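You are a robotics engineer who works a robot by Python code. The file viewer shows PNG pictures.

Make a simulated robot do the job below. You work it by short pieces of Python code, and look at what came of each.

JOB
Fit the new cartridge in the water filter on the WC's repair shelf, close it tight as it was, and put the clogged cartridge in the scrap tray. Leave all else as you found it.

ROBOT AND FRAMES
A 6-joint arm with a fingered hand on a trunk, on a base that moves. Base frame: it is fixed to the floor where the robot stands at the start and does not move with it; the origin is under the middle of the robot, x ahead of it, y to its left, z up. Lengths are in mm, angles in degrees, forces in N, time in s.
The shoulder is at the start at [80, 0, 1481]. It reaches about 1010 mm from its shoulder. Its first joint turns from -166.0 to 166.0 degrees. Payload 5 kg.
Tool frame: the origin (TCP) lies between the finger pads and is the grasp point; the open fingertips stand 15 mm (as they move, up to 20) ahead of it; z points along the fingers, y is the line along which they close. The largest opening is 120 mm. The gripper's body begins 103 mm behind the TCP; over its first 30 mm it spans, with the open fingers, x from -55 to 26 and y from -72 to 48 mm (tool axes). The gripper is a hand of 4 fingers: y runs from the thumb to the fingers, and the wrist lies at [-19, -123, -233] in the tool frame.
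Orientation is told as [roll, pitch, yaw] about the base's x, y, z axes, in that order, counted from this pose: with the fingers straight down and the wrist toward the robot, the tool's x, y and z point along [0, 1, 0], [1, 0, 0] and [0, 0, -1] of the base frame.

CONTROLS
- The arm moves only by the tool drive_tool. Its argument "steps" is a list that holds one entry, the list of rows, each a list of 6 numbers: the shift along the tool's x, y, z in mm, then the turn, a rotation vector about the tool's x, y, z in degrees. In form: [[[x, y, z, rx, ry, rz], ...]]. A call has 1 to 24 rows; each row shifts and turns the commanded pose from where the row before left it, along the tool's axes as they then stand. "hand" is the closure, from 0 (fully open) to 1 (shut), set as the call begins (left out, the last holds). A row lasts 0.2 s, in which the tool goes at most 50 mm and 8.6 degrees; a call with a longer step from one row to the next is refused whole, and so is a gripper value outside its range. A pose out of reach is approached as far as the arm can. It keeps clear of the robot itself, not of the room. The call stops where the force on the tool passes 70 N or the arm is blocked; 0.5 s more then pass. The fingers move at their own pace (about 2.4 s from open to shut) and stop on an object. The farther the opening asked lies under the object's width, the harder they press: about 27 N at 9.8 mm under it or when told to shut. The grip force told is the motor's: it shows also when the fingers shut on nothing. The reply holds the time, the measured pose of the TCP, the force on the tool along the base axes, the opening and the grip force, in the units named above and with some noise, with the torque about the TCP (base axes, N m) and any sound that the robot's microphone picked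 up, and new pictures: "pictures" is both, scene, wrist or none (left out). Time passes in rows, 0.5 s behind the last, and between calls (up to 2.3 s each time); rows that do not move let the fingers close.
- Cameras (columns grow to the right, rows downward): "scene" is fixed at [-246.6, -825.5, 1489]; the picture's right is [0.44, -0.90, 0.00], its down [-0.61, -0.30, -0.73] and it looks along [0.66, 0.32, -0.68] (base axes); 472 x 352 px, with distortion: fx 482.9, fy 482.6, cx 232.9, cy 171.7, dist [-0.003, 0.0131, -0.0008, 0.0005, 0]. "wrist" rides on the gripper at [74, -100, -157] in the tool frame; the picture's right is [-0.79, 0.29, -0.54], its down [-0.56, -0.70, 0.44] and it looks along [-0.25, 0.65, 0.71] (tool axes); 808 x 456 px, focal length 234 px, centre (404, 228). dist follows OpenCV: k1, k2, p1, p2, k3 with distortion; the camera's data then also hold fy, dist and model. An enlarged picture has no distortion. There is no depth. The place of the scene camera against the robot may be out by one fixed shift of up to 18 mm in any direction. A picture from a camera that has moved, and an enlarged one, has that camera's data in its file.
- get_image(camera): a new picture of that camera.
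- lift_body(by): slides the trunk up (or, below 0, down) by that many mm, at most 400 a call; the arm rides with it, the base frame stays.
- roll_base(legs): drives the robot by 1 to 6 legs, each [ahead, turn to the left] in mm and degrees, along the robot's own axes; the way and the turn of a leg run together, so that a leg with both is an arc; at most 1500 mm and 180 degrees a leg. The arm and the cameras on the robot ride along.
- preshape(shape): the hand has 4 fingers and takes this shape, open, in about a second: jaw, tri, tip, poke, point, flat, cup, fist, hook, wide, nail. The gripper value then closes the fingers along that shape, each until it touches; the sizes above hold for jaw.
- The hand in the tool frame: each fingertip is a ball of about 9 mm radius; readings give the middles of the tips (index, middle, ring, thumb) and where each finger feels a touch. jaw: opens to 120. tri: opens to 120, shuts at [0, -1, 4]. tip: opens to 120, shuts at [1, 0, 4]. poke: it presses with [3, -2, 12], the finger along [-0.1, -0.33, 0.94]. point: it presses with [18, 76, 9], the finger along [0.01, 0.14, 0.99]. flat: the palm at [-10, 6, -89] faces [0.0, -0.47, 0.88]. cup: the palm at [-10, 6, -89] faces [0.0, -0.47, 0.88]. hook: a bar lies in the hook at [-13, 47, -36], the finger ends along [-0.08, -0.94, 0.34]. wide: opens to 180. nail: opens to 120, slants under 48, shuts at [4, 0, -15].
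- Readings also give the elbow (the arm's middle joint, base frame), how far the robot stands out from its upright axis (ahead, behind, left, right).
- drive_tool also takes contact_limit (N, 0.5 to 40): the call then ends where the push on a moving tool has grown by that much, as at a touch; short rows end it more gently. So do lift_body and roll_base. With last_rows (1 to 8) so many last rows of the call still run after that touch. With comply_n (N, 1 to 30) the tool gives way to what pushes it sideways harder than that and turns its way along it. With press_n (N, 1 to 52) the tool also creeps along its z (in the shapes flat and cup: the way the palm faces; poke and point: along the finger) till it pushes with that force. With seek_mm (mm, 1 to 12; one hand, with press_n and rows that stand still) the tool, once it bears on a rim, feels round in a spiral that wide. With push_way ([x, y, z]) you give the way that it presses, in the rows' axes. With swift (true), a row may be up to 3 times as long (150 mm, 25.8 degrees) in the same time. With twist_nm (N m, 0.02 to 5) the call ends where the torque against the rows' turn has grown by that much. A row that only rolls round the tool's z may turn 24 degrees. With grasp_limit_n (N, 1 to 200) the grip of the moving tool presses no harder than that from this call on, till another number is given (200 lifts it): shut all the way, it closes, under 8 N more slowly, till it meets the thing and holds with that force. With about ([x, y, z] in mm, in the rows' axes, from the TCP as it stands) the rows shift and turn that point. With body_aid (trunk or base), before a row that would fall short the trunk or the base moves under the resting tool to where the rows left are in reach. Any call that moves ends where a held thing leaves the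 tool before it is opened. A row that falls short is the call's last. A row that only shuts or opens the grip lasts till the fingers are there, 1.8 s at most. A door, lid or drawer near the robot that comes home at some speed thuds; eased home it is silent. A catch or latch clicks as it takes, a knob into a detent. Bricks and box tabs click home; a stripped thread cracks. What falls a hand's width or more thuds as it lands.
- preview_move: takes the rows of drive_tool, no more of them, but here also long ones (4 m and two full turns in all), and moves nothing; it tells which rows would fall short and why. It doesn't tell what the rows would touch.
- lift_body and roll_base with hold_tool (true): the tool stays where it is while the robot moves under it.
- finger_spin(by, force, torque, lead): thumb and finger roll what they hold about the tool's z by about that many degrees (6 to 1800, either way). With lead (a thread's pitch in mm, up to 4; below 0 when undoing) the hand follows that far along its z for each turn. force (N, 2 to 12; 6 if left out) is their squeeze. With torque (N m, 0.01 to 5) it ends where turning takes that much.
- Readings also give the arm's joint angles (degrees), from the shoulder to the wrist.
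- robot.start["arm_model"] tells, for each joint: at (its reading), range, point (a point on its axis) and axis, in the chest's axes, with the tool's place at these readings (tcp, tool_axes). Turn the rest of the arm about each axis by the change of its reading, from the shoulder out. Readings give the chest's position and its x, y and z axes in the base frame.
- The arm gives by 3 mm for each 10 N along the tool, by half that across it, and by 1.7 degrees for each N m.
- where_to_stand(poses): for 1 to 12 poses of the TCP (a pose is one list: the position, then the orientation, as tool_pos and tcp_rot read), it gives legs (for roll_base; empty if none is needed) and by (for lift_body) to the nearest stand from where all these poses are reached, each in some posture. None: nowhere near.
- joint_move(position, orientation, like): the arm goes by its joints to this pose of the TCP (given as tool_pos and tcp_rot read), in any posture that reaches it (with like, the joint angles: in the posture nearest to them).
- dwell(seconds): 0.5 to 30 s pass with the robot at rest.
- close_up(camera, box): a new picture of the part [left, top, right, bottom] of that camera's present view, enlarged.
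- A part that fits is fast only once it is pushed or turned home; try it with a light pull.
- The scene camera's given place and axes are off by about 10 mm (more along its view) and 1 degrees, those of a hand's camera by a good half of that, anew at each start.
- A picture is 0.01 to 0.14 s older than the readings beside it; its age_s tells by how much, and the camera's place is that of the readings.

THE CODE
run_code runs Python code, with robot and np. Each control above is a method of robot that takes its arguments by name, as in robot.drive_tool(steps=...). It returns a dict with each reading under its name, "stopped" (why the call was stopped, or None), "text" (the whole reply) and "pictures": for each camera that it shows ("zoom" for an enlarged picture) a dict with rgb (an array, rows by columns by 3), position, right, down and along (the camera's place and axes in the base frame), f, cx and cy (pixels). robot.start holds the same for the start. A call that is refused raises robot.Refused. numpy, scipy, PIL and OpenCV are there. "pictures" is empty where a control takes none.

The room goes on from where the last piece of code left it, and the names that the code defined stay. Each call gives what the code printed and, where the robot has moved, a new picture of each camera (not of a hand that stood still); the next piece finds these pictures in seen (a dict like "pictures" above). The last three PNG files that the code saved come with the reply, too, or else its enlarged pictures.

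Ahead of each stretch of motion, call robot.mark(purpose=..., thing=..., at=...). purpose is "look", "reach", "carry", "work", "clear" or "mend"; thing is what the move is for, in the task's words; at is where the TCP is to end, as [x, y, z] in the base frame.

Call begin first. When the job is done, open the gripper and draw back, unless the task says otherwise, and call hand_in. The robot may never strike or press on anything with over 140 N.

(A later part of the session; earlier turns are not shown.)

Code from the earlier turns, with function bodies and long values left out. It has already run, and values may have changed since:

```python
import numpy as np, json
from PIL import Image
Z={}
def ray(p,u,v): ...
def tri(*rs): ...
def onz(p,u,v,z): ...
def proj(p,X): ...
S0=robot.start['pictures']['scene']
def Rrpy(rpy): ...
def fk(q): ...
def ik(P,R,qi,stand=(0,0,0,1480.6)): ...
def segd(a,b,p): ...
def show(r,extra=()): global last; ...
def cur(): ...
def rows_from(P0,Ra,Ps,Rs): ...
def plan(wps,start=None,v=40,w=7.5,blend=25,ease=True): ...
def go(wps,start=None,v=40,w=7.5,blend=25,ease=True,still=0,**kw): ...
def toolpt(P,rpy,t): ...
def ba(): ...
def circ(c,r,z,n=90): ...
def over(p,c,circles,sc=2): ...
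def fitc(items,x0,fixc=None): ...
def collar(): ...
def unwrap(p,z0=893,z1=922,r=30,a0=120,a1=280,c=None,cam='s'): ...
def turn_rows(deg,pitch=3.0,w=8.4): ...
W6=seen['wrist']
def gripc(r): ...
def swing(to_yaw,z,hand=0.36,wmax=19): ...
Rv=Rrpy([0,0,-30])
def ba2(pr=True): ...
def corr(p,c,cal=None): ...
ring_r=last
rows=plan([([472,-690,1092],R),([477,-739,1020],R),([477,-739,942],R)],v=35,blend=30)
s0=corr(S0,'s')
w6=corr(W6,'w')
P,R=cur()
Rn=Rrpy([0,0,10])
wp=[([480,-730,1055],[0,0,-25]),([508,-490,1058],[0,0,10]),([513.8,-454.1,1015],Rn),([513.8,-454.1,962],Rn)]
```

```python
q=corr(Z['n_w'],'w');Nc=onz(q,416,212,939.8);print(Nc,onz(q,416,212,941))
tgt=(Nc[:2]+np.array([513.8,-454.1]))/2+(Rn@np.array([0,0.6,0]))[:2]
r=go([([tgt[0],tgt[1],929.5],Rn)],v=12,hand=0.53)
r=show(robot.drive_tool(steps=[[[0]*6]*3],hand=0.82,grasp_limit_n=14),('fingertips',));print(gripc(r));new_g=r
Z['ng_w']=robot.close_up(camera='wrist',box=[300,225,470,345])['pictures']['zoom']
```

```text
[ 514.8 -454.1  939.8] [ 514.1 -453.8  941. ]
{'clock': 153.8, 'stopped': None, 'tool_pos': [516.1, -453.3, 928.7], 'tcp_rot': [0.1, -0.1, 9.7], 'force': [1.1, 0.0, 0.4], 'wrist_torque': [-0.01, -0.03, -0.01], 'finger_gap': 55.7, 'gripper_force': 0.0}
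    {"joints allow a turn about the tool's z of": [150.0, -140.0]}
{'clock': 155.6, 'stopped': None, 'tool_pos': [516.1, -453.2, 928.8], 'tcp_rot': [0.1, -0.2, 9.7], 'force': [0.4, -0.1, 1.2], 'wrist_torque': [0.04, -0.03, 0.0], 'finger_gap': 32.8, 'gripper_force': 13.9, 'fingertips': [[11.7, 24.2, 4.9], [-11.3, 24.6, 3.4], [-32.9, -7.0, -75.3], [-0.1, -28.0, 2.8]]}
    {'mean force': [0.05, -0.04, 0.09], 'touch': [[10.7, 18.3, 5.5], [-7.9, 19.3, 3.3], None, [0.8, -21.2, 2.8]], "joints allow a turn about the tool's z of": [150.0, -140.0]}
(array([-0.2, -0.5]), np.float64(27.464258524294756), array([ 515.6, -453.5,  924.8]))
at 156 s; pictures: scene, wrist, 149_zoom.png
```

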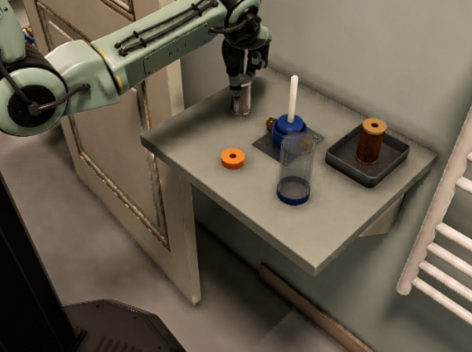

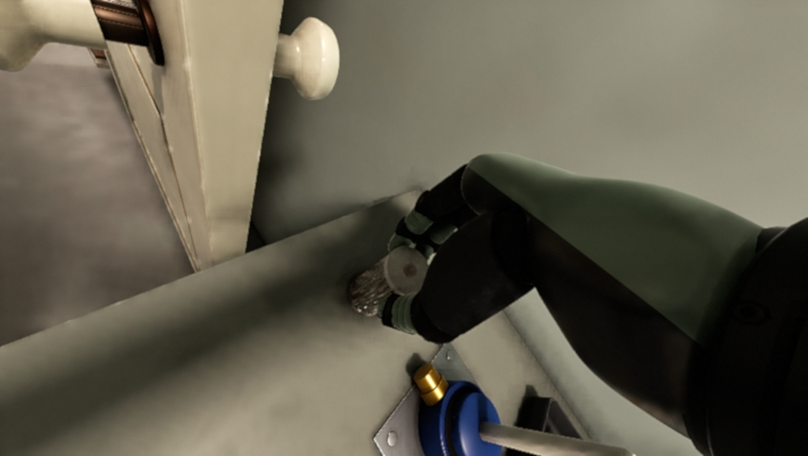

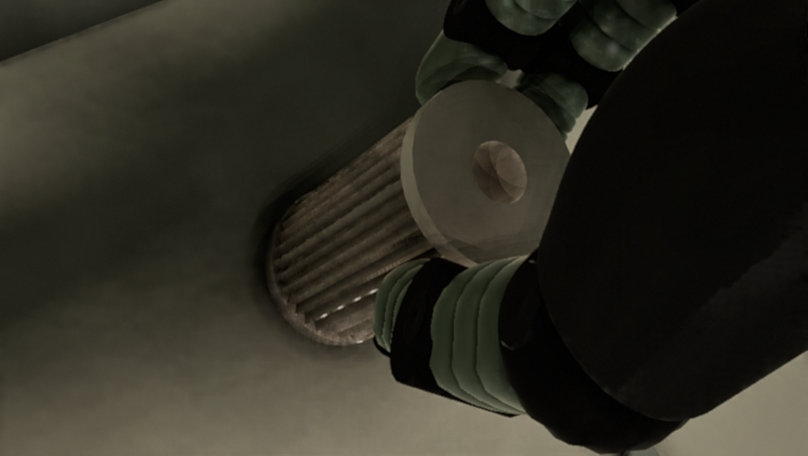

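```python
P,R=cur()
robot.mark(purpose='carry',thing='new cartridge',at=[464.2,-585,980])
Ro=Rrpy([0,0,-30.2])
wp=[(P+[0,0,70],R),([506,-478,1104],[0,0,2]),([464.4,-585,1112],Ro),([464.4,-585,1095.5],Ro)]
r=go(wp,v=32,blend=22,pictures='both')
Z['nu_s']=robot.close_up(camera='scene',box=[255,40,334,99])['pictures']['zoom']
Z['nu_w']=robot.close_up(camera='wrist',box=[300,225,470,345])['pictures']['zoom']
def gam(a,g=.6): return (255*(a/255.)**g).astype(np.uint8)
Image.fromarray(np.hstack([gam(Z['ou_s']['rgb']),gam(Z['nu_s']['rgb'])])).resize((1888,702),Image.BICUBIC).save('a.png')
Image.fromarray(np.vstack([gam(Z['ou_w']['rgb']),gam(Z['nu_w']['rgb'])])).save('b.png')
```

```text
{'clock': 158.5, 'stopped': None, 'tool_pos': [465.6, -586.2, 1096.6], 'tcp_rot': [-0.3, 0.3, -30.1], 'force': [0.1, 0.4, -0.9], 'wrist_torque': [0.02, 0.02, 0.0], 'finger_gap': 32.7, 'gripper_force': 14.4}
    {'touch': [[9.8, 17.0, 5.0], [-10.5, 19.1, 3.8], None, [1.0, -20.8, 3.1]], "joints allow a turn about the tool's z of": [70.0, -70.0]}
at 158 s; pictures: scene, wrist, a.png, b.png
```

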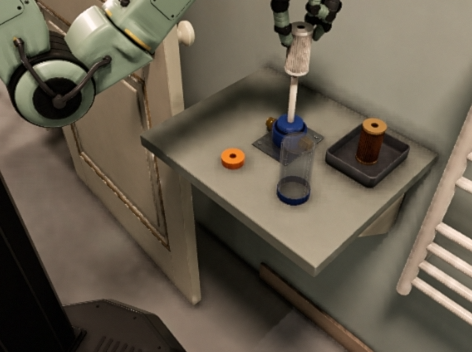

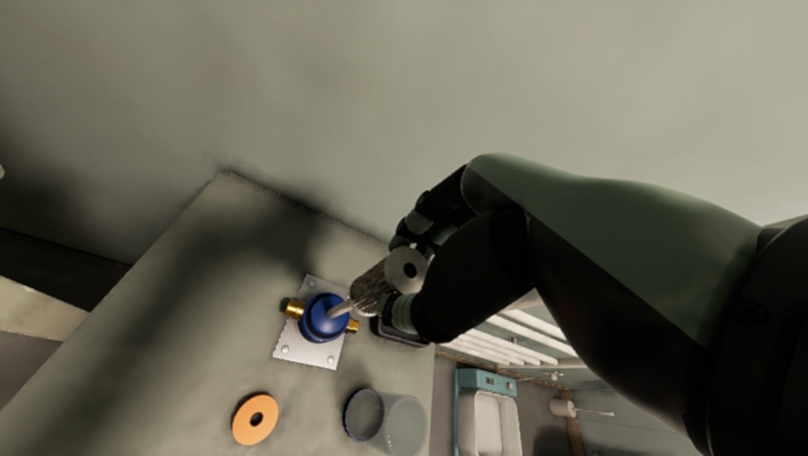

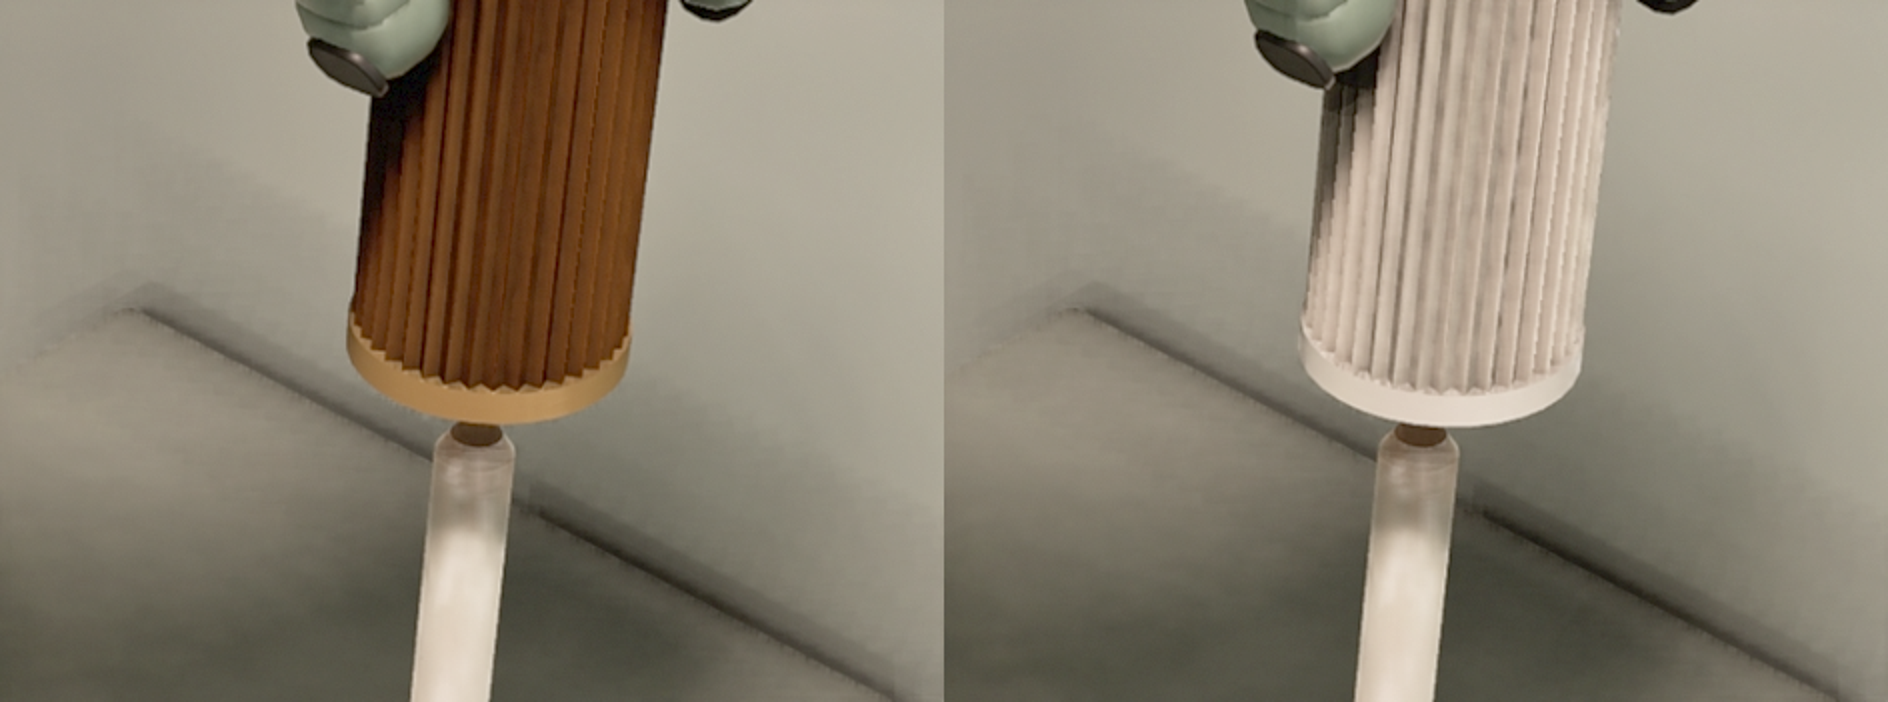

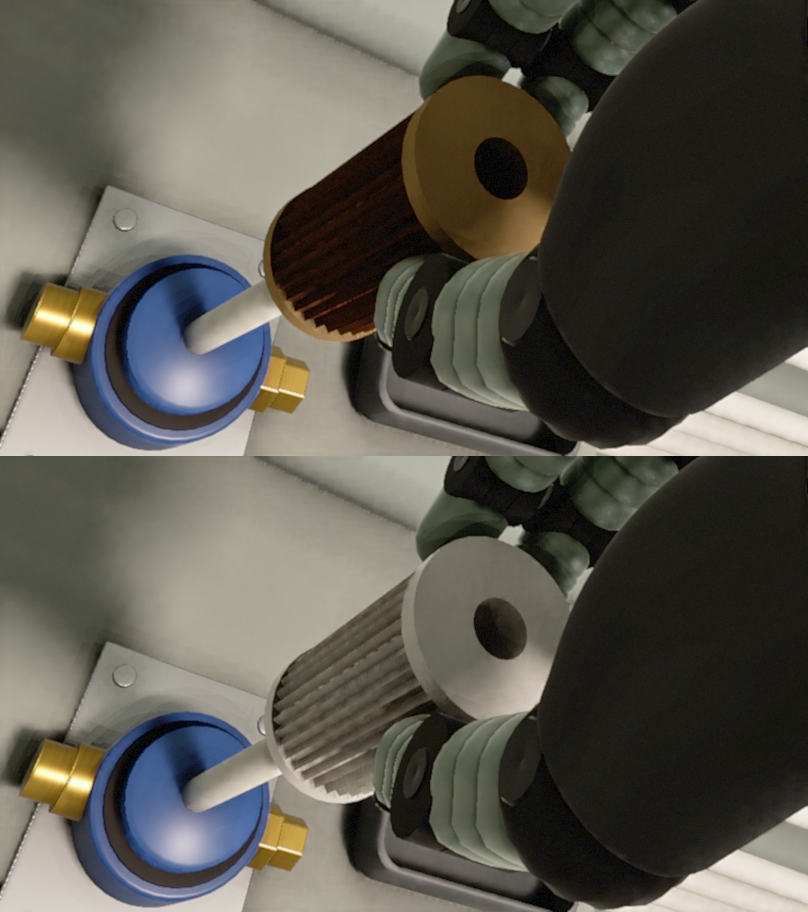

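```python
Rt=Rrpy([-0.1,0.0,-30.2])
rows=plan([([464.6,-585.0,1088],Rt),([464.6,-585.0,974],Rt)],v=6,blend=3)
print(len(rows))
r=show(robot.drive_tool(steps=[rows],contact_limit=6,pictures='both'),('fingertips',))
Z['ni_s']=robot.close_up(camera='scene',box=[255,55,334,114])['pictures']['zoom']
Z['ni_c']=collar()
```

```text
22
{'clock': 164.2, 'stopped': "stopped in row 22: the force on the tool changed by as much as was asked; the commanded pose now lies on the row's line, as far along as the tool got", 'tool_pos': [465.9, -585.5, 980.9], 'tcp_rot': [-0.1, 0.0, -30.1], 'force': [0.9, 0.2, 0.9], 'wrist_torque': [0.01, 0.05, 0.02], 'finger_gap': 30.9, 'gripper_force': 13.8, 'fingertips': [[11.3, 23.2, 5.5], [-12.1, 24.5, 4.2], [-33.5, -5.1, -78.7], [-0.4, -26.4, 4.7]]}
    {'touch': [[9.2, 16.8, 5.0], [-9.9, 17.5, 4.2], None, [-0.7, -22.7, 3.3]], "joints allow a turn about the tool's z of": [100.0, -110.0], 'stopped in row 22': "the force on the tool changed by as much as was asked; the commanded pose now lies on the row's line, as far along as the tool got"}
at 164 s; pictures: scene, wrist, 156_zoom.png, 157_zoom.png
```

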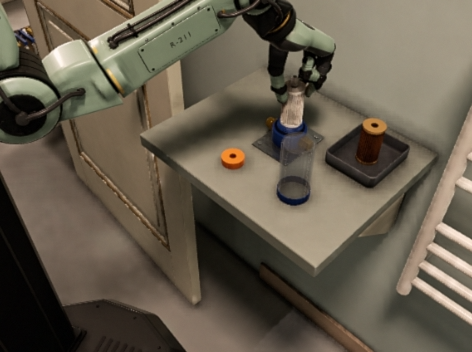

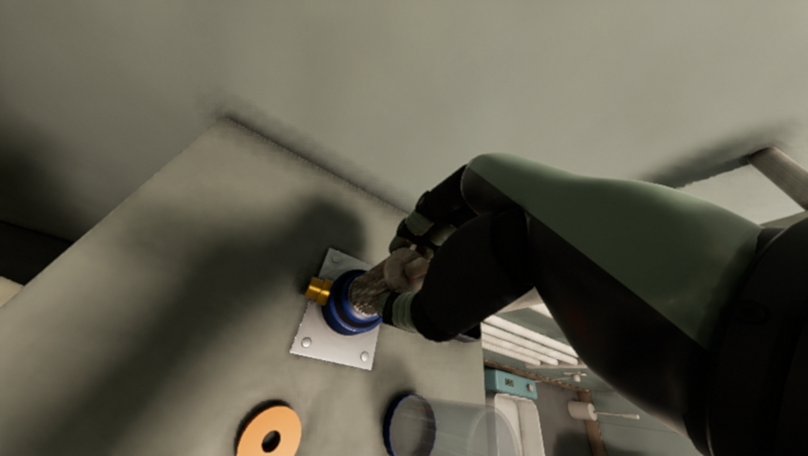

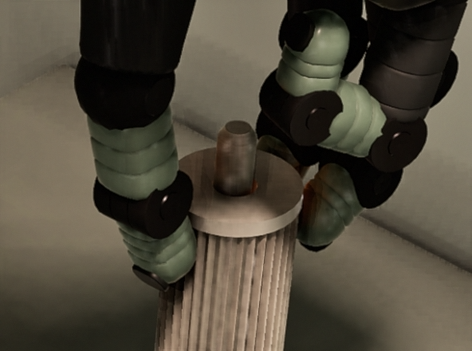

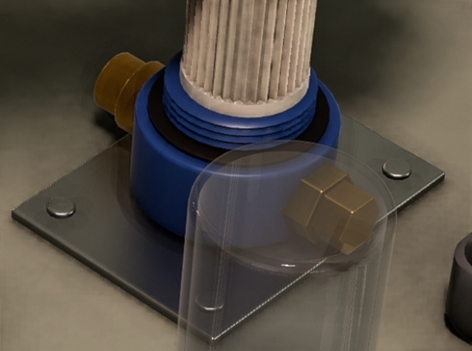

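```python
P,R=cur()
RC=toolpt(ring_r['tool_pos'],ring_r['tcp_rot'],[0,-0.7,0]);print(RC, onz(corr(seen['scene'],'s'),232.5,155.5,875.2))
robot.mark(purpose='clear',thing='new cartridge',at=[465,-585,1035])
r=show(robot.drive_tool(steps=[[[0]*6]*3+plan([(P+[0,0,50],R)],v=18,ease=False)],hand=0.47))
robot.mark(purpose='reach',thing='orange ring',at=[361,-511,875.5])
r=go([([450,-575,1048],Rv),([375,-520,1030],Rv),([361.2,-511,960],Rv),([361.2,-511,905],Rv)],v=35,blend=20,pictures='both')
Z['r2_w']=robot.close_up(camera='wrist',box=[300,225,470,345])['pictures']['zoom']
Z['r2_s']=robot.close_up(camera='scene',box=[255,55,334,114])['pictures']['zoom']
```

```text
[ 360.8 -510.9  875.1] [ 361.9 -510.6  875.2]
{'clock': 167.0, 'stopped': None, 'tool_pos': [464.2, -585.1, 1029.9], 'tcp_rot': [0.0, -0.2, -30.1], 'force': [0.5, 0.0, -1.0], 'wrist_torque': [0.01, -0.03, -0.01], 'finger_gap': 63.8, 'gripper_force': 0.0}
    {"joints allow a turn about the tool's z of": [90.0, -90.0]}
{'clock': 169.2, 'stopped': None, 'tool_pos': [359.3, -509.5, 905.6], 'tcp_rot': [0.1, 0.0, -30.0], 'force': [0.6, 0.0, -0.6], 'wrist_torque': [-0.04, -0.01, -0.03], 'finger_gap': 63.8, 'gripper_force': 0.1}
    {"joints allow a turn about the tool's z of": [110.0, -110.0]}
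at 169 s; pictures: scene, wrist, 161_zoom.png, 162_zoom.png
```

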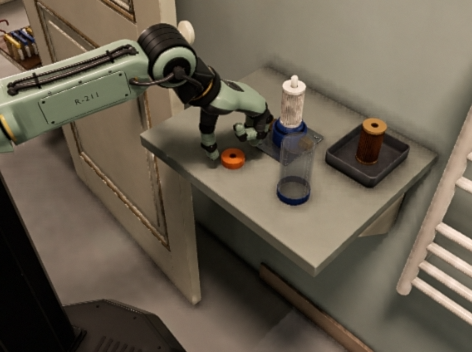

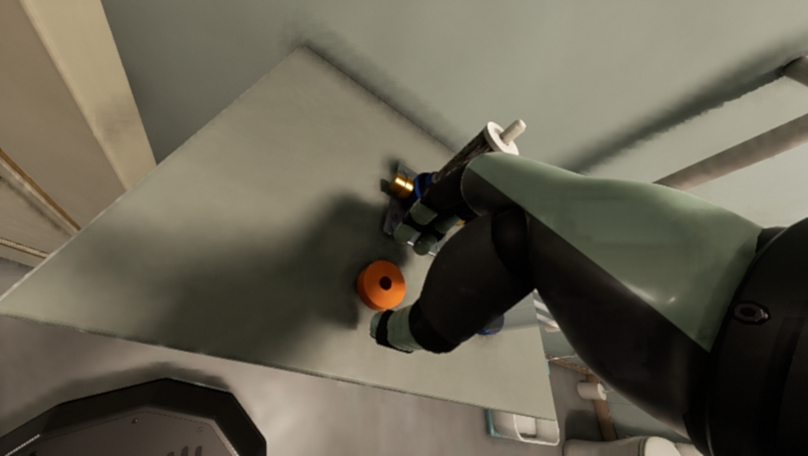

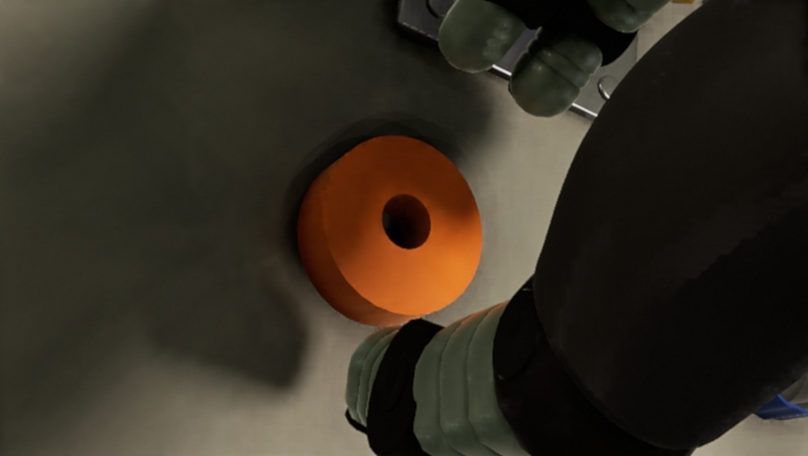

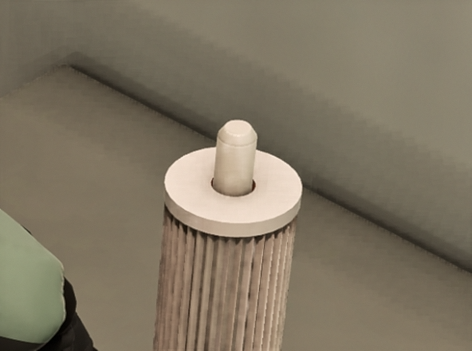

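```python
Rc=onz(corr(Z['r2_w'],'w'),406.5,221.5,875.3);print(Rc)
tgt=(Rc[:2]+RC[:2])/2+(Rv@np.array([0,0.6,0]))[:2]-np.array([0.7,-0.5])
r=go([([tgt[0],tgt[1],875.6],Rv)],v=9,hand=0.52,contact_limit=6)
r=show(robot.drive_tool(steps=[[[0]*6]*3],hand=0.8,grasp_limit_n=10),('fingertips',));print(gripc(r))
Z['rg_w']=robot.close_up(camera='wrist',box=[340,215,470,335])['pictures']['zoom']
```

```text
[ 361.3 -511.   875.3]
{'clock': 170.9, 'stopped': None, 'tool_pos': [362.1, -512.2, 875.9], 'tcp_rot': [0.1, 0.0, -30.0], 'force': [-0.5, -0.2, -0.5], 'wrist_torque': [0.02, 0.0, -0.01], 'finger_gap': 57.2, 'gripper_force': 0.1}
    {"joints allow a turn about the tool's z of": [120.0, -120.0]}
{'clock': 172.4, 'stopped': None, 'tool_pos': [362.1, -512.2, 876.0], 'tcp_rot': [0.1, -0.2, -30.2], 'force': [0.4, 0.3, -0.1], 'wrist_torque': [0.01, 0.03, 0.0], 'finger_gap': 35.8, 'gripper_force': 10.2, 'fingertips': [[12.3, 25.0, 5.5], [-10.6, 25.5, 3.7], [-32.8, -9.1, -72.5], [-0.1, -28.4, 2.9]]}
    {'mean force': [-0.1, 0.01, -0.13], 'touch': [[7.9, 19.8, 4.4], [-7.5, 19.5, 4.0], None, [0.6, -20.8, 2.6]], "joints allow a turn about the tool's z of": [120.0, -120.0]}
(array([ 0.3, -0.4]), np.float64(28.051626246915696), array([ 362. , -511.8,  872. ]))
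at 172 s; pictures: scene, wrist, 166_zoom.png
```

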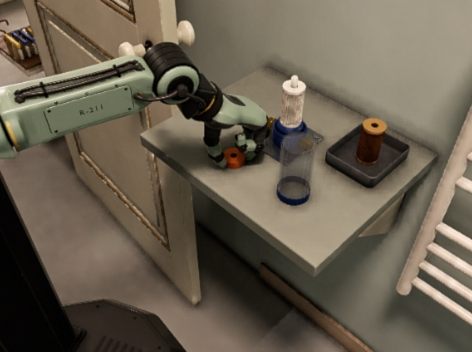

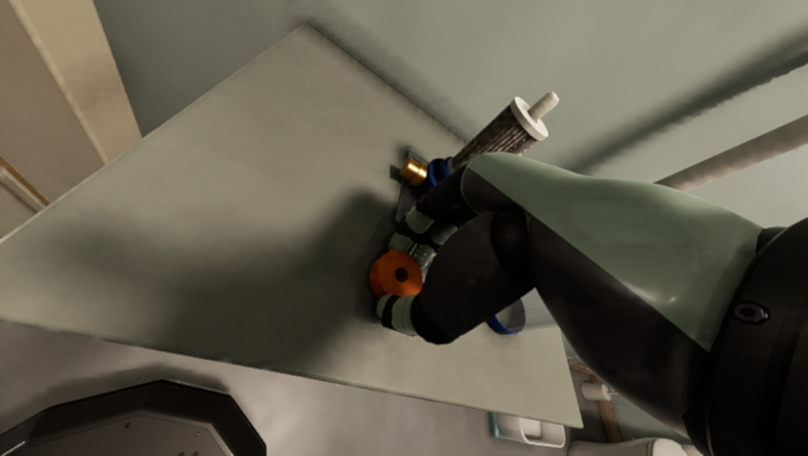

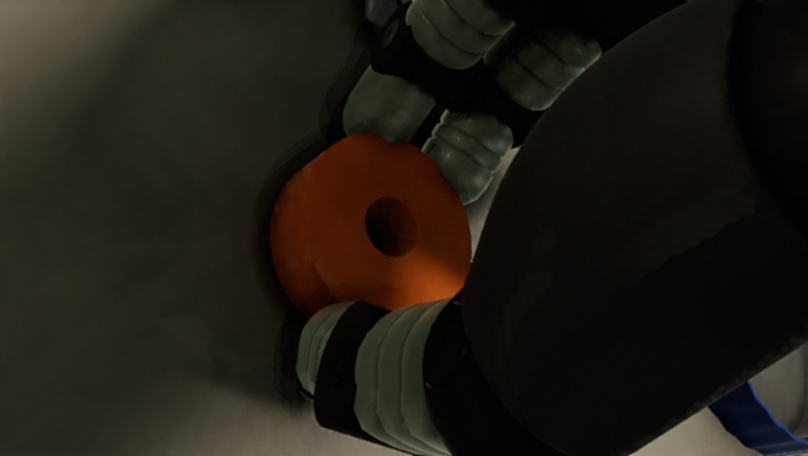

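```python
P,R=cur()
robot.mark(purpose='carry',thing='orange ring',at=[464.8,-586,1008])
wp=[(P+[0,0,60],R),([385,-528,1045],Rv),([464.8,-586,1056],Rv),([464.8,-586,1039.5],Rv)]
r=go(wp,v=32,blend=20,pictures='both')
Z['ru2_s']=robot.close_up(camera='scene',box=[255,40,334,99])['pictures']['zoom']
Z['ru2_w']=robot.close_up(camera='wrist',box=[340,215,470,335])['pictures']['zoom']
Image.fromarray(np.hstack([gam(Z['ru_s']['rgb']),gam(Z['ru2_s']['rgb'])])).resize((1888,702),Image.BICUBIC).save('a.png')
Image.fromarray(np.vstack([gam(Z['ru_w']['rgb']),gam(Z['ru2_w']['rgb'])])).save('b.png')
```

```text
{'clock': 175.1, 'stopped': None, 'tool_pos': [465.4, -584.5, 1040.3], 'tcp_rot': [-0.4, 0.1, -30.0], 'force': [-0.1, 0.5, -0.2], 'wrist_torque': [0.01, -0.01, 0.01], 'finger_gap': 35.1, 'gripper_force': 10.1}
    {'touch': [[8.1, 19.6, 4.2], [-8.3, 19.2, 3.9], None, [0.4, -21.0, 4.5]], "joints allow a turn about the tool's z of": [90.0, -90.0]}
at 175 s; pictures: scene, wrist, a.png, b.png
```

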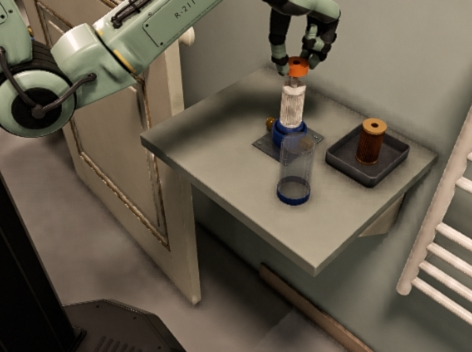

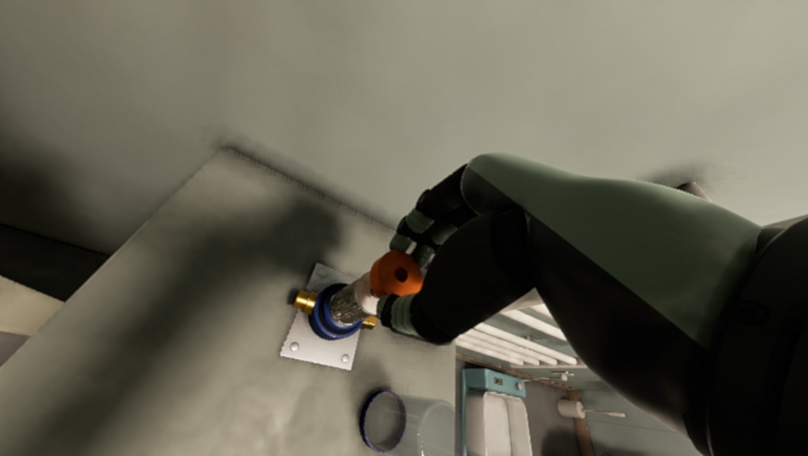

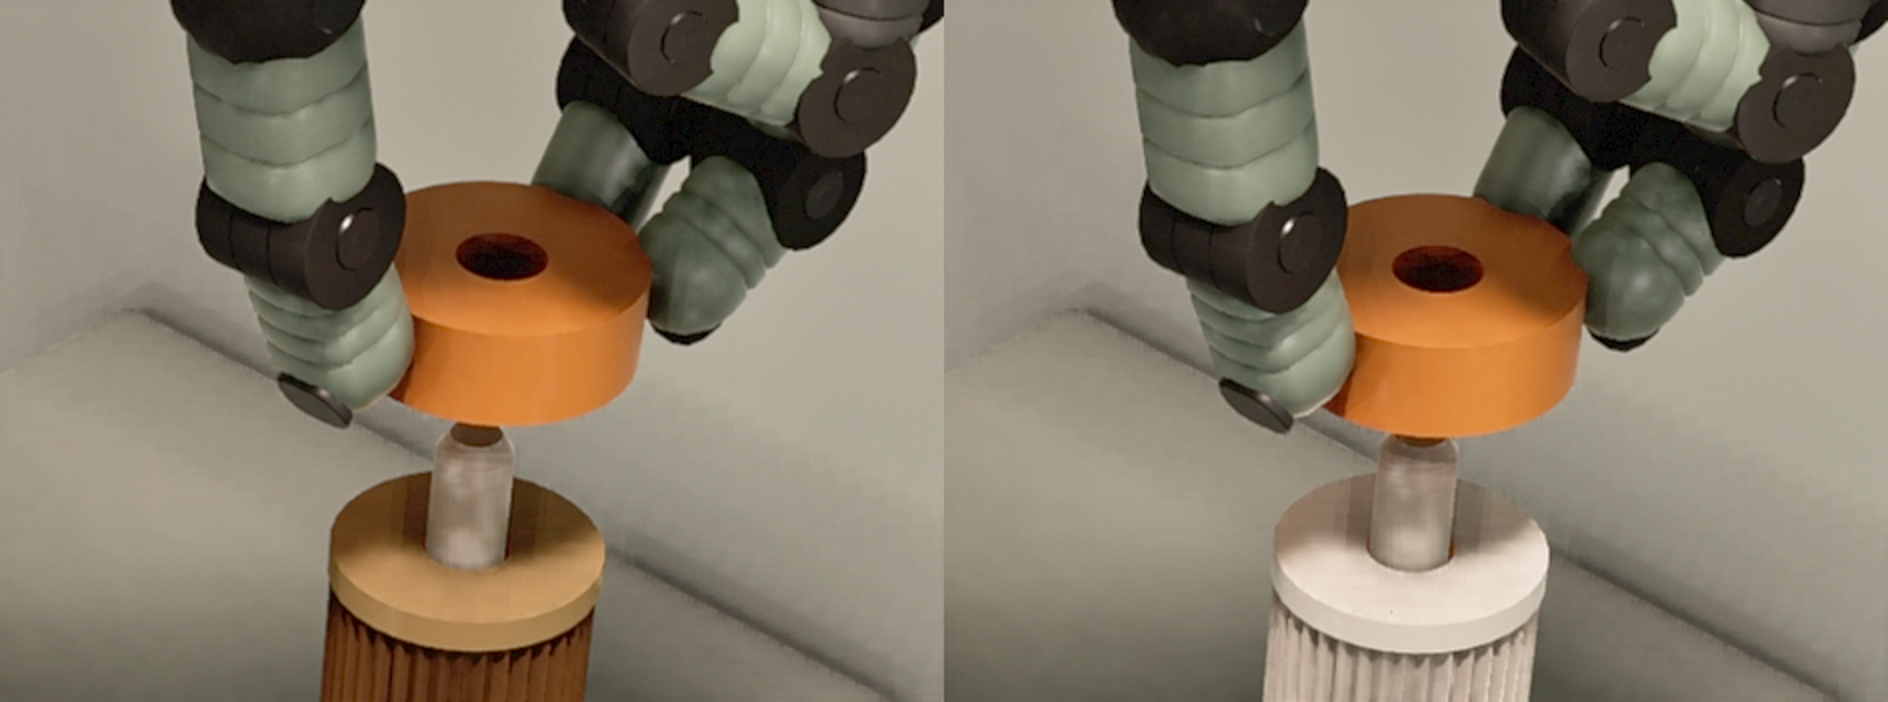

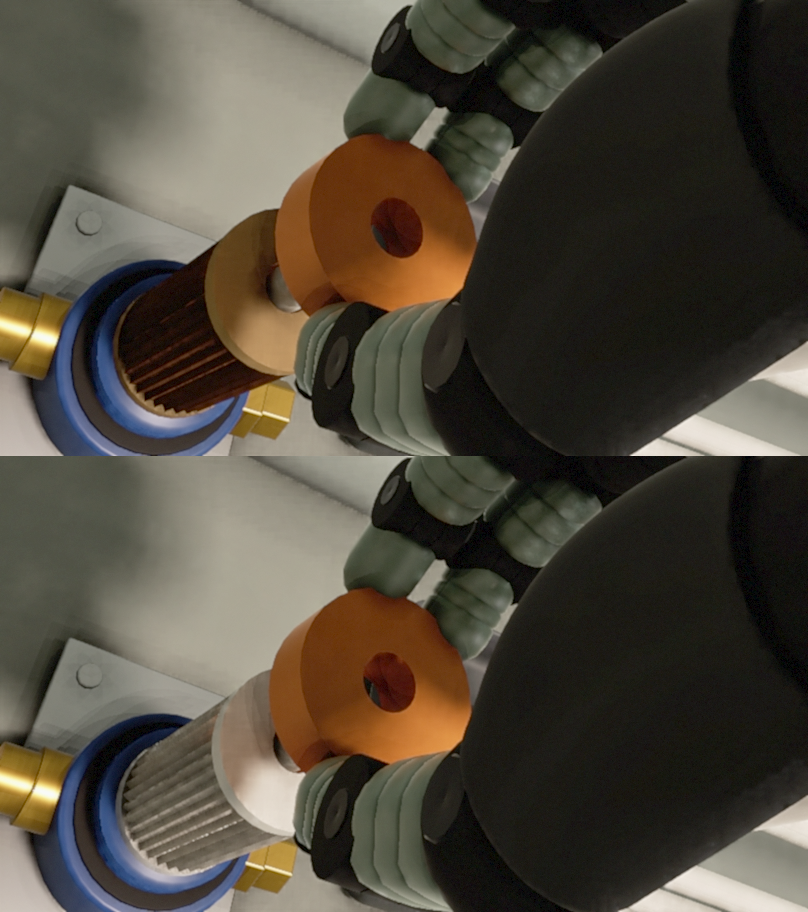

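```python
P,R=cur()
rows=plan([([P[0]-0.2,P[1]-1.1,1034],Rv),([P[0]-0.2,P[1]-1.1,1001],Rv)],v=4,blend=2)
r=show(robot.drive_tool(steps=[rows],contact_limit=4.5,pictures='both'),('fingertips',))
Z['ri_s']=robot.close_up(camera='scene',box=[255,50,334,109])['pictures']['zoom']
```

```text
{'clock': 177.8, 'stopped': "stopped in row 11: the force on the tool changed by as much as was asked; the commanded pose now lies on the row's line, as far along as the tool got", 'tool_pos': [466.4, -586.2, 1006.7], 'tcp_rot': [0.0, -0.1, -29.6], 'force': [-2.6, 1.7, 1.2], 'wrist_torque': [0.02, 0.03, -0.02], 'finger_gap': 35.4, 'gripper_force': 10.2, 'fingertips': [[9.8, 25.3, 5.3], [-10.6, 25.5, 3.7], [-32.9, -4.9, -78.1], [0.0, -30.5, 3.1]]}
    {'touch': [[7.5, 19.5, 4.9], [-7.9, 19.7, 4.7], None, [-0.9, -22.3, 2.4]], "joints allow a turn about the tool's z of": [90.0, -100.0], 'stopped in row 11': "the force on the tool changed by as much as was asked; the commanded pose now lies on the row's line, as far along as the tool got"}
at 178 s; pictures: scene, wrist, 173_zoom.png
```

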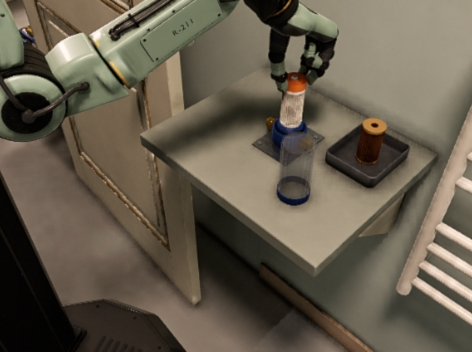

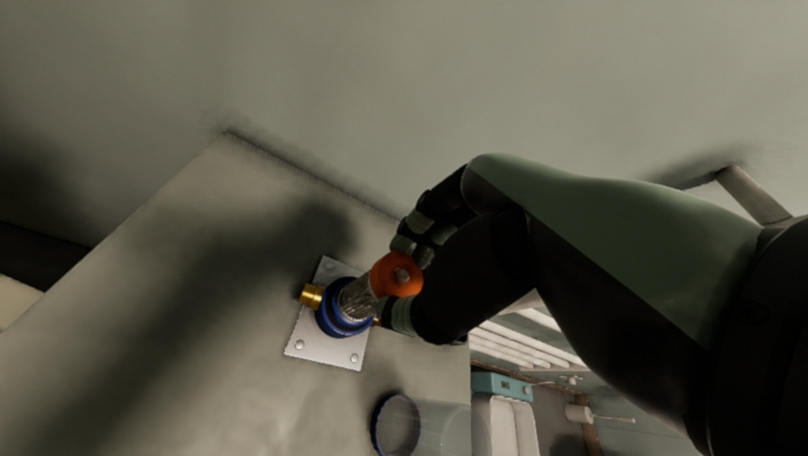

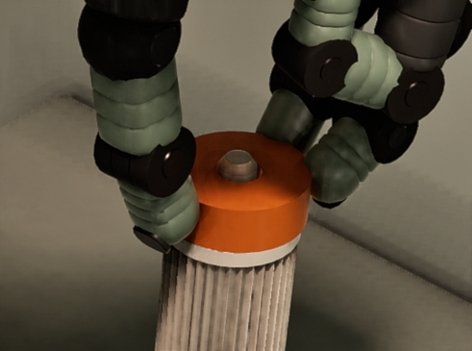

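```python
P,R=cur()
robot.mark(purpose='clear',thing='orange ring',at=[465,-585,1040])
r=show(robot.drive_tool(steps=[[[0]*6]*2+plan([(P+[-1,0.6,32],R)],v=12,ease=False)],hand=0.34))
robot.mark(purpose='reach',thing='filter bowl',at=[333.5,-646.5,960])
r=go([([445,-594,1048],Rv),([333.8,-646.5,1040],Rv),([333.8,-646.5,1003],Rv)],v=32,blend=20,pictures='both')
Z['b2_w']=robot.close_up(camera='wrist',box=[290,225,460,365])['pictures']['zoom']
Z['b2_s']=robot.close_up(camera='scene',box=[255,155,334,214])['pictures']['zoom']
Z['b2_f']=robot.close_up(camera='wrist',box=[220,70,420,260])['pictures']['zoom']
```

```text
{'clock': 180.6, 'stopped': None, 'tool_pos': [466.1, -585.3, 1042.0], 'tcp_rot': [0.0, -0.3, -29.6], 'force': [-0.9, -0.2, 0.5], 'wrist_torque': [0.0, 0.01, 0.02], 'finger_gap': 79.6, 'gripper_force': 0.1}
    {"joints allow a turn about the tool's z of": [90.0, -90.0]}
{'clock': 182.5, 'stopped': None, 'tool_pos': [333.4, -646.7, 999.6], 'tcp_rot': [-0.1, 0.4, -30.1], 'force': [0.8, 0.0, -0.1], 'wrist_torque': [0.01, -0.02, 0.01], 'finger_gap': 79.7, 'gripper_force': 0.0}
    {"joints allow a turn about the tool's z of": [100.0, -70.0]}
at 182 s; pictures: scene, wrist, 177_zoom.png, 178_zoom.png, 179_zoom.png
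```

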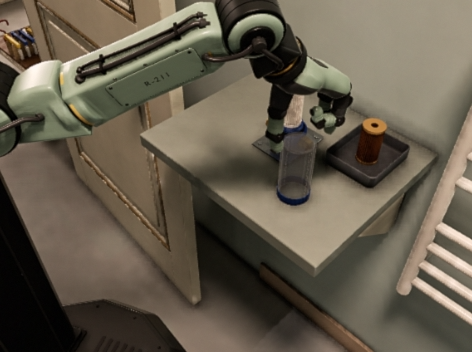

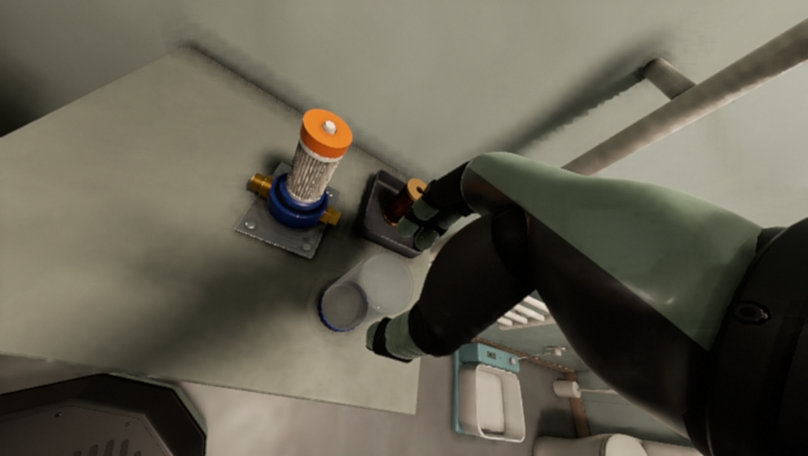

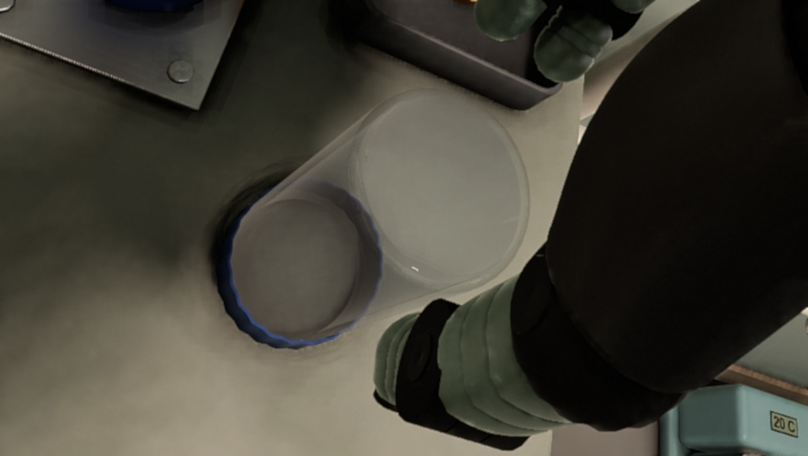

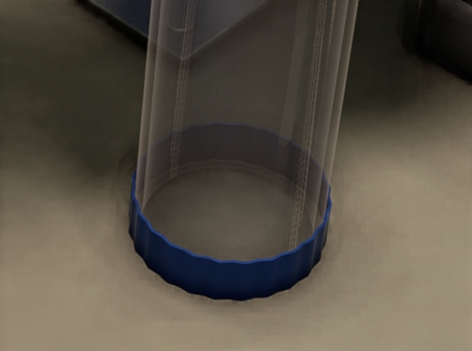

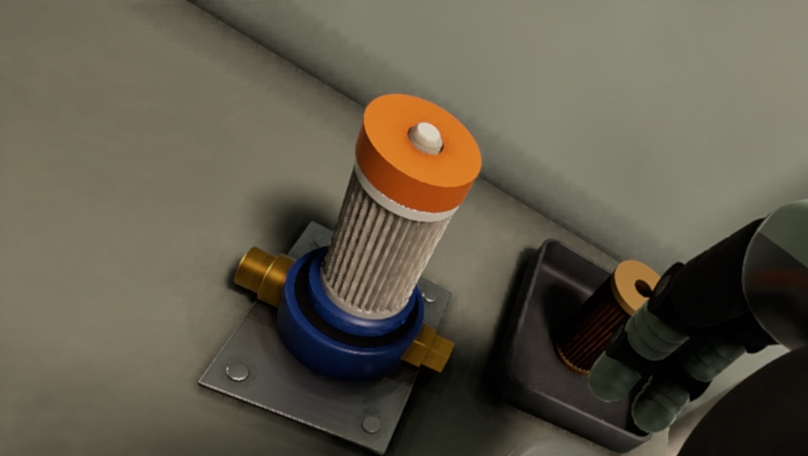

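```python
print('collar top',fitc([('s',Z['b2_s'],[(132,190),(334,200),(225,124),(232,263),(165,241),(300,247)]),('w',Z['b2_w'],[(227,255),(382,265),(300,344),(250,318),(315,181),(365,210)])],[333,-647,30,875]))
Rb=Rrpy([-0.1,0.2,-29.7])
r=go([([333.9,-646.2,960],Rb)],v=14,hand=0.4)
r=show(robot.drive_tool(steps=[[[0]*6]*3],hand=0.85,grasp_limit_n=200),('fingertips',));print(gripc(r))
```

```text
collar top (array([ 332. , -646.2,   29.4,  876.7]), np.float64(0.713957406153785))
{'clock': 183.7, 'stopped': None, 'tool_pos': [332.9, -646.4, 961.5], 'tcp_rot': [-0.1, 0.4, -30.1], 'force': [0.3, -0.1, 0.7], 'wrist_torque': [0.01, 0.01, 0.02], 'finger_gap': 72.4, 'gripper_force': 0.1}
    {"joints allow a turn about the tool's z of": [110.0, -80.0]}
{'clock': 185.2, 'stopped': None, 'tool_pos': [333.4, -646.4, 961.3], 'tcp_rot': [0.2, 0.3, -29.7], 'force': [0.2, -0.6, 1.1], 'wrist_torque': [0.0, -0.01, 0.0], 'finger_gap': 45.5, 'gripper_force': 27.1, 'fingertips': [[12.0, 33.0, 4.8], [-12.5, 31.4, 5.2], [-32.5, -8.7, -72.3], [-0.1, -35.1, 3.8]]}
    {'mean force': [0.02, -0.07, 0.16], 'touch': [[8.8, 26.7, 5.4], [-9.0, 26.8, 5.2], None, [-0.9, -29.6, 4.1]], "joints allow a turn about the tool's z of": [110.0, -80.0]}
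(array([ 1.9, -0.3]), np.float64(34.83019019634304), array([ 334. , -644.6,  957.3]))
at 185 s; pictures: scene, wrist
```

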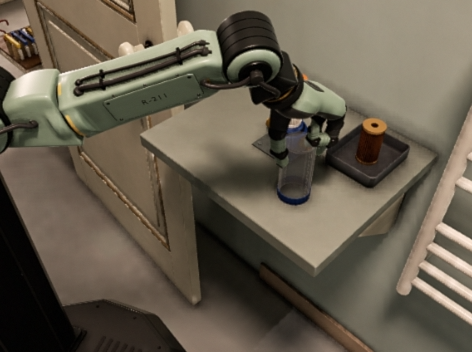

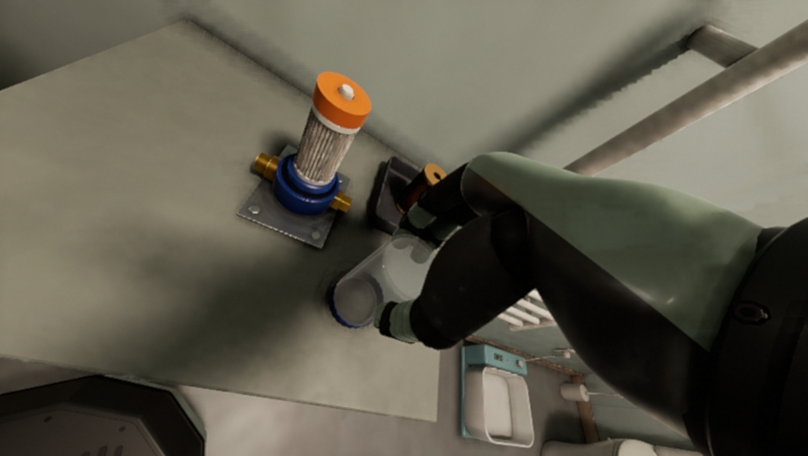

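```python
P,R=cur();Rb=R
robot.mark(purpose='carry',thing='filter bowl',at=[464.6,-585.3,1010])
wp=[(P+[0,0,80],R),([365,-632,1137],R),([464.6,-585.5,1145],R),([464.6,-585.5,1130.5],R)]
r=go(wp,v=32,blend=22,pictures='both')
Z['up2_s']=robot.close_up(camera='scene',box=[257,45,336,104])['pictures']['zoom']
Z['up2_w']=robot.close_up(camera='wrist',box=[275,255,410,350])['pictures']['zoom']
Image.fromarray(np.hstack([gam(Z['up_s2']['rgb']),gam(Z['up2_s']['rgb'])])).resize((1888,702),Image.BICUBIC).save('a.png')
Image.fromarray(np.vstack([gam(Z['up_w']['rgb']),gam(Z['up2_w']['rgb'])])).save('b.png')
```

```text
{'clock': 187.8, 'stopped': None, 'tool_pos': [464.2, -585.0, 1130.4], 'tcp_rot': [0.1, 0.4, -29.7], 'force': [-1.2, 0.6, -1.0], 'wrist_torque': [0.03, -0.02, 0.0], 'finger_gap': 44.9, 'gripper_force': 27.4}
    {'touch': [[9.8, 26.2, 5.6], [-8.1, 25.6, 5.5], None, [-1.2, -30.0, 4.1]], "joints allow a turn about the tool's z of": [60.0, -60.0]}
at 188 s; pictures: scene, wrist, a.png, b.png
```

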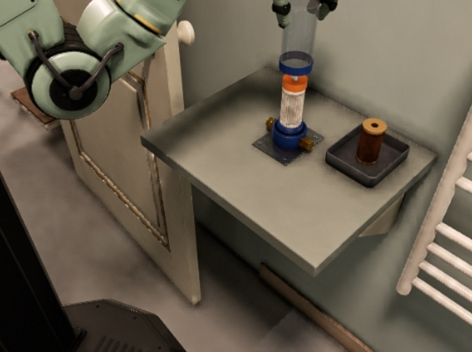

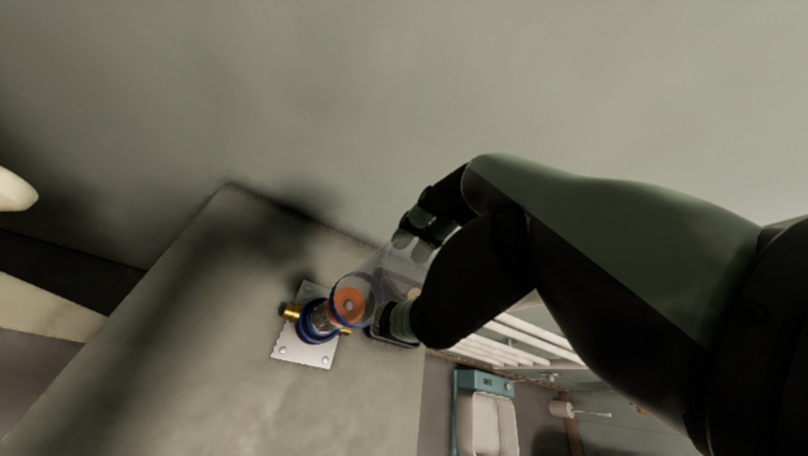

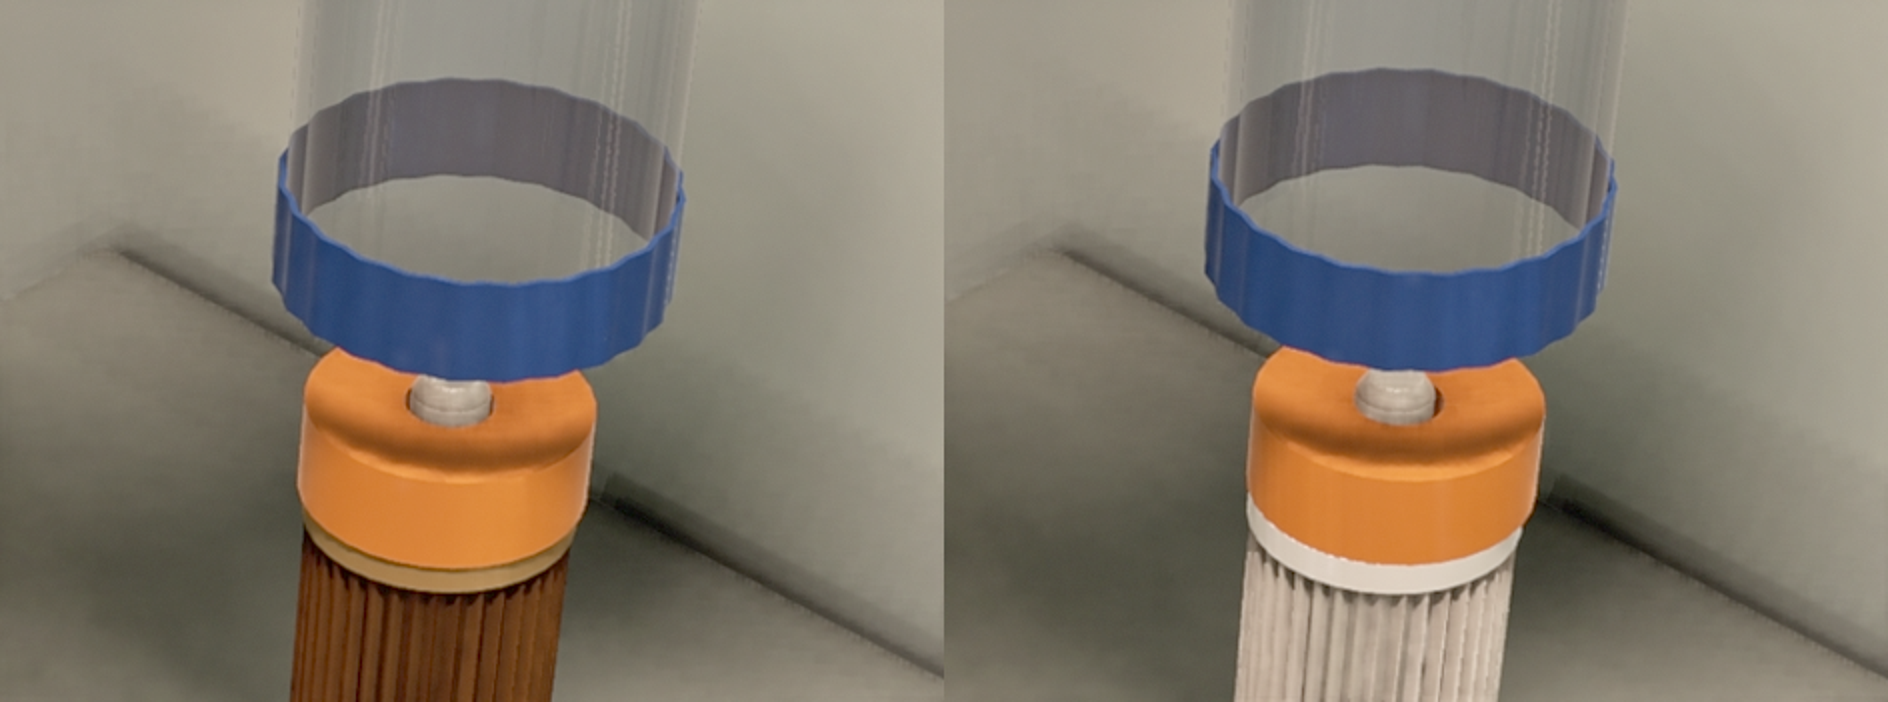

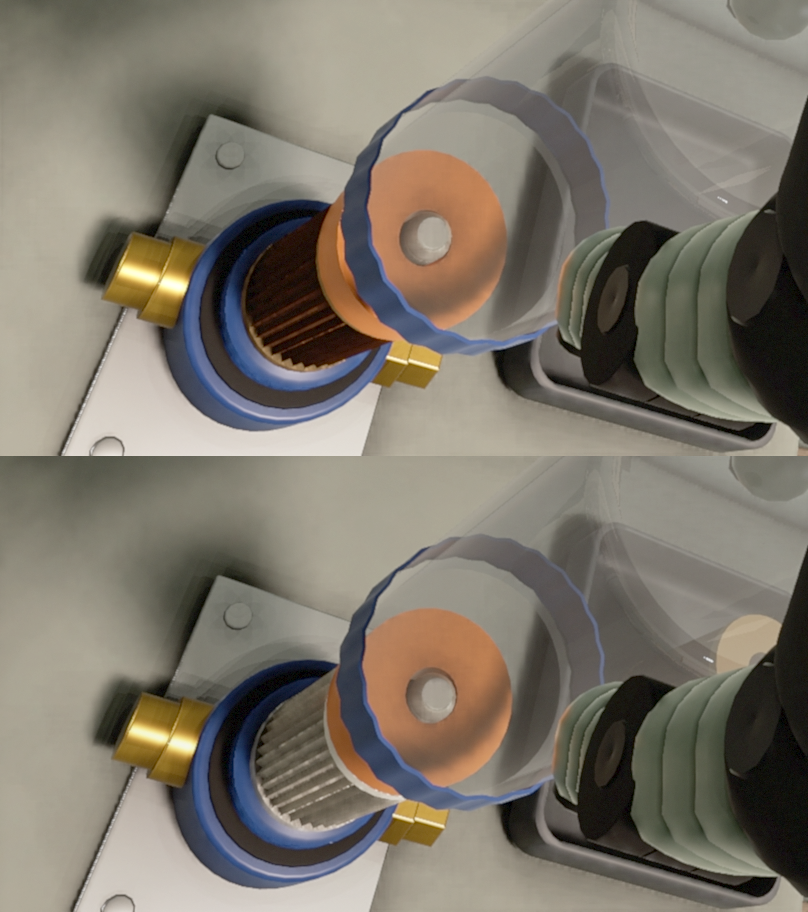

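```python
h=lambda L:[((u-944)/2,v/2) for u,v in L]
print('collar top now',fitc([('s',Z['up2_s'],h([(1211,160),(1617,185),(1395,68),(1425,274),(1265,235),(1560,245)])),('w',Z['up2_w'],[(u,v-456) for u,v in [(361,680),(605,665),(470,535),(470,798),(395,758),(560,570),(385,605)]])],[464,-585,30,1044]))
print('collar top before',fitc([('s',Z['up_s2'],[(u/2,v/2) for u,v in [(279,170),(686,195),(463,78),(493,284),(333,245),(628,255)]]),('w',Z['up_w'],[(365,222),(610,208),(474,78),(474,341),(399,300),(564,113),(389,148)])],[464,-585,30,1044]))
print('rod now',tri(ray(corr(Z['up2_w'],'w'),438,692-456),ray(corr(Z['r2_s'],'s'),238,127.5)))
print('rod before',tri(ray(corr(Z['up_w'],'w'),433,234),ray(corr(Z['r2_s'],'s'),238,127.5)))
```

```text
collar top now (array([ 465.1, -584.6,   29.3, 1046.2]), np.float64(1.4849053612378285))
collar top before (array([ 463.8, -586.8,   29.2, 1045.7]), np.float64(1.3712994452986074))
rod now (array([ 465.3, -585.2, 1011.3]), [0.2202948886946442, 0.22029488869477193])
rod before (array([ 464.4, -585.2, 1011.7]), [0.11330679148529785, 0.1133067914853451])
at 188 s; pictures: none, as the robot has not moved
```

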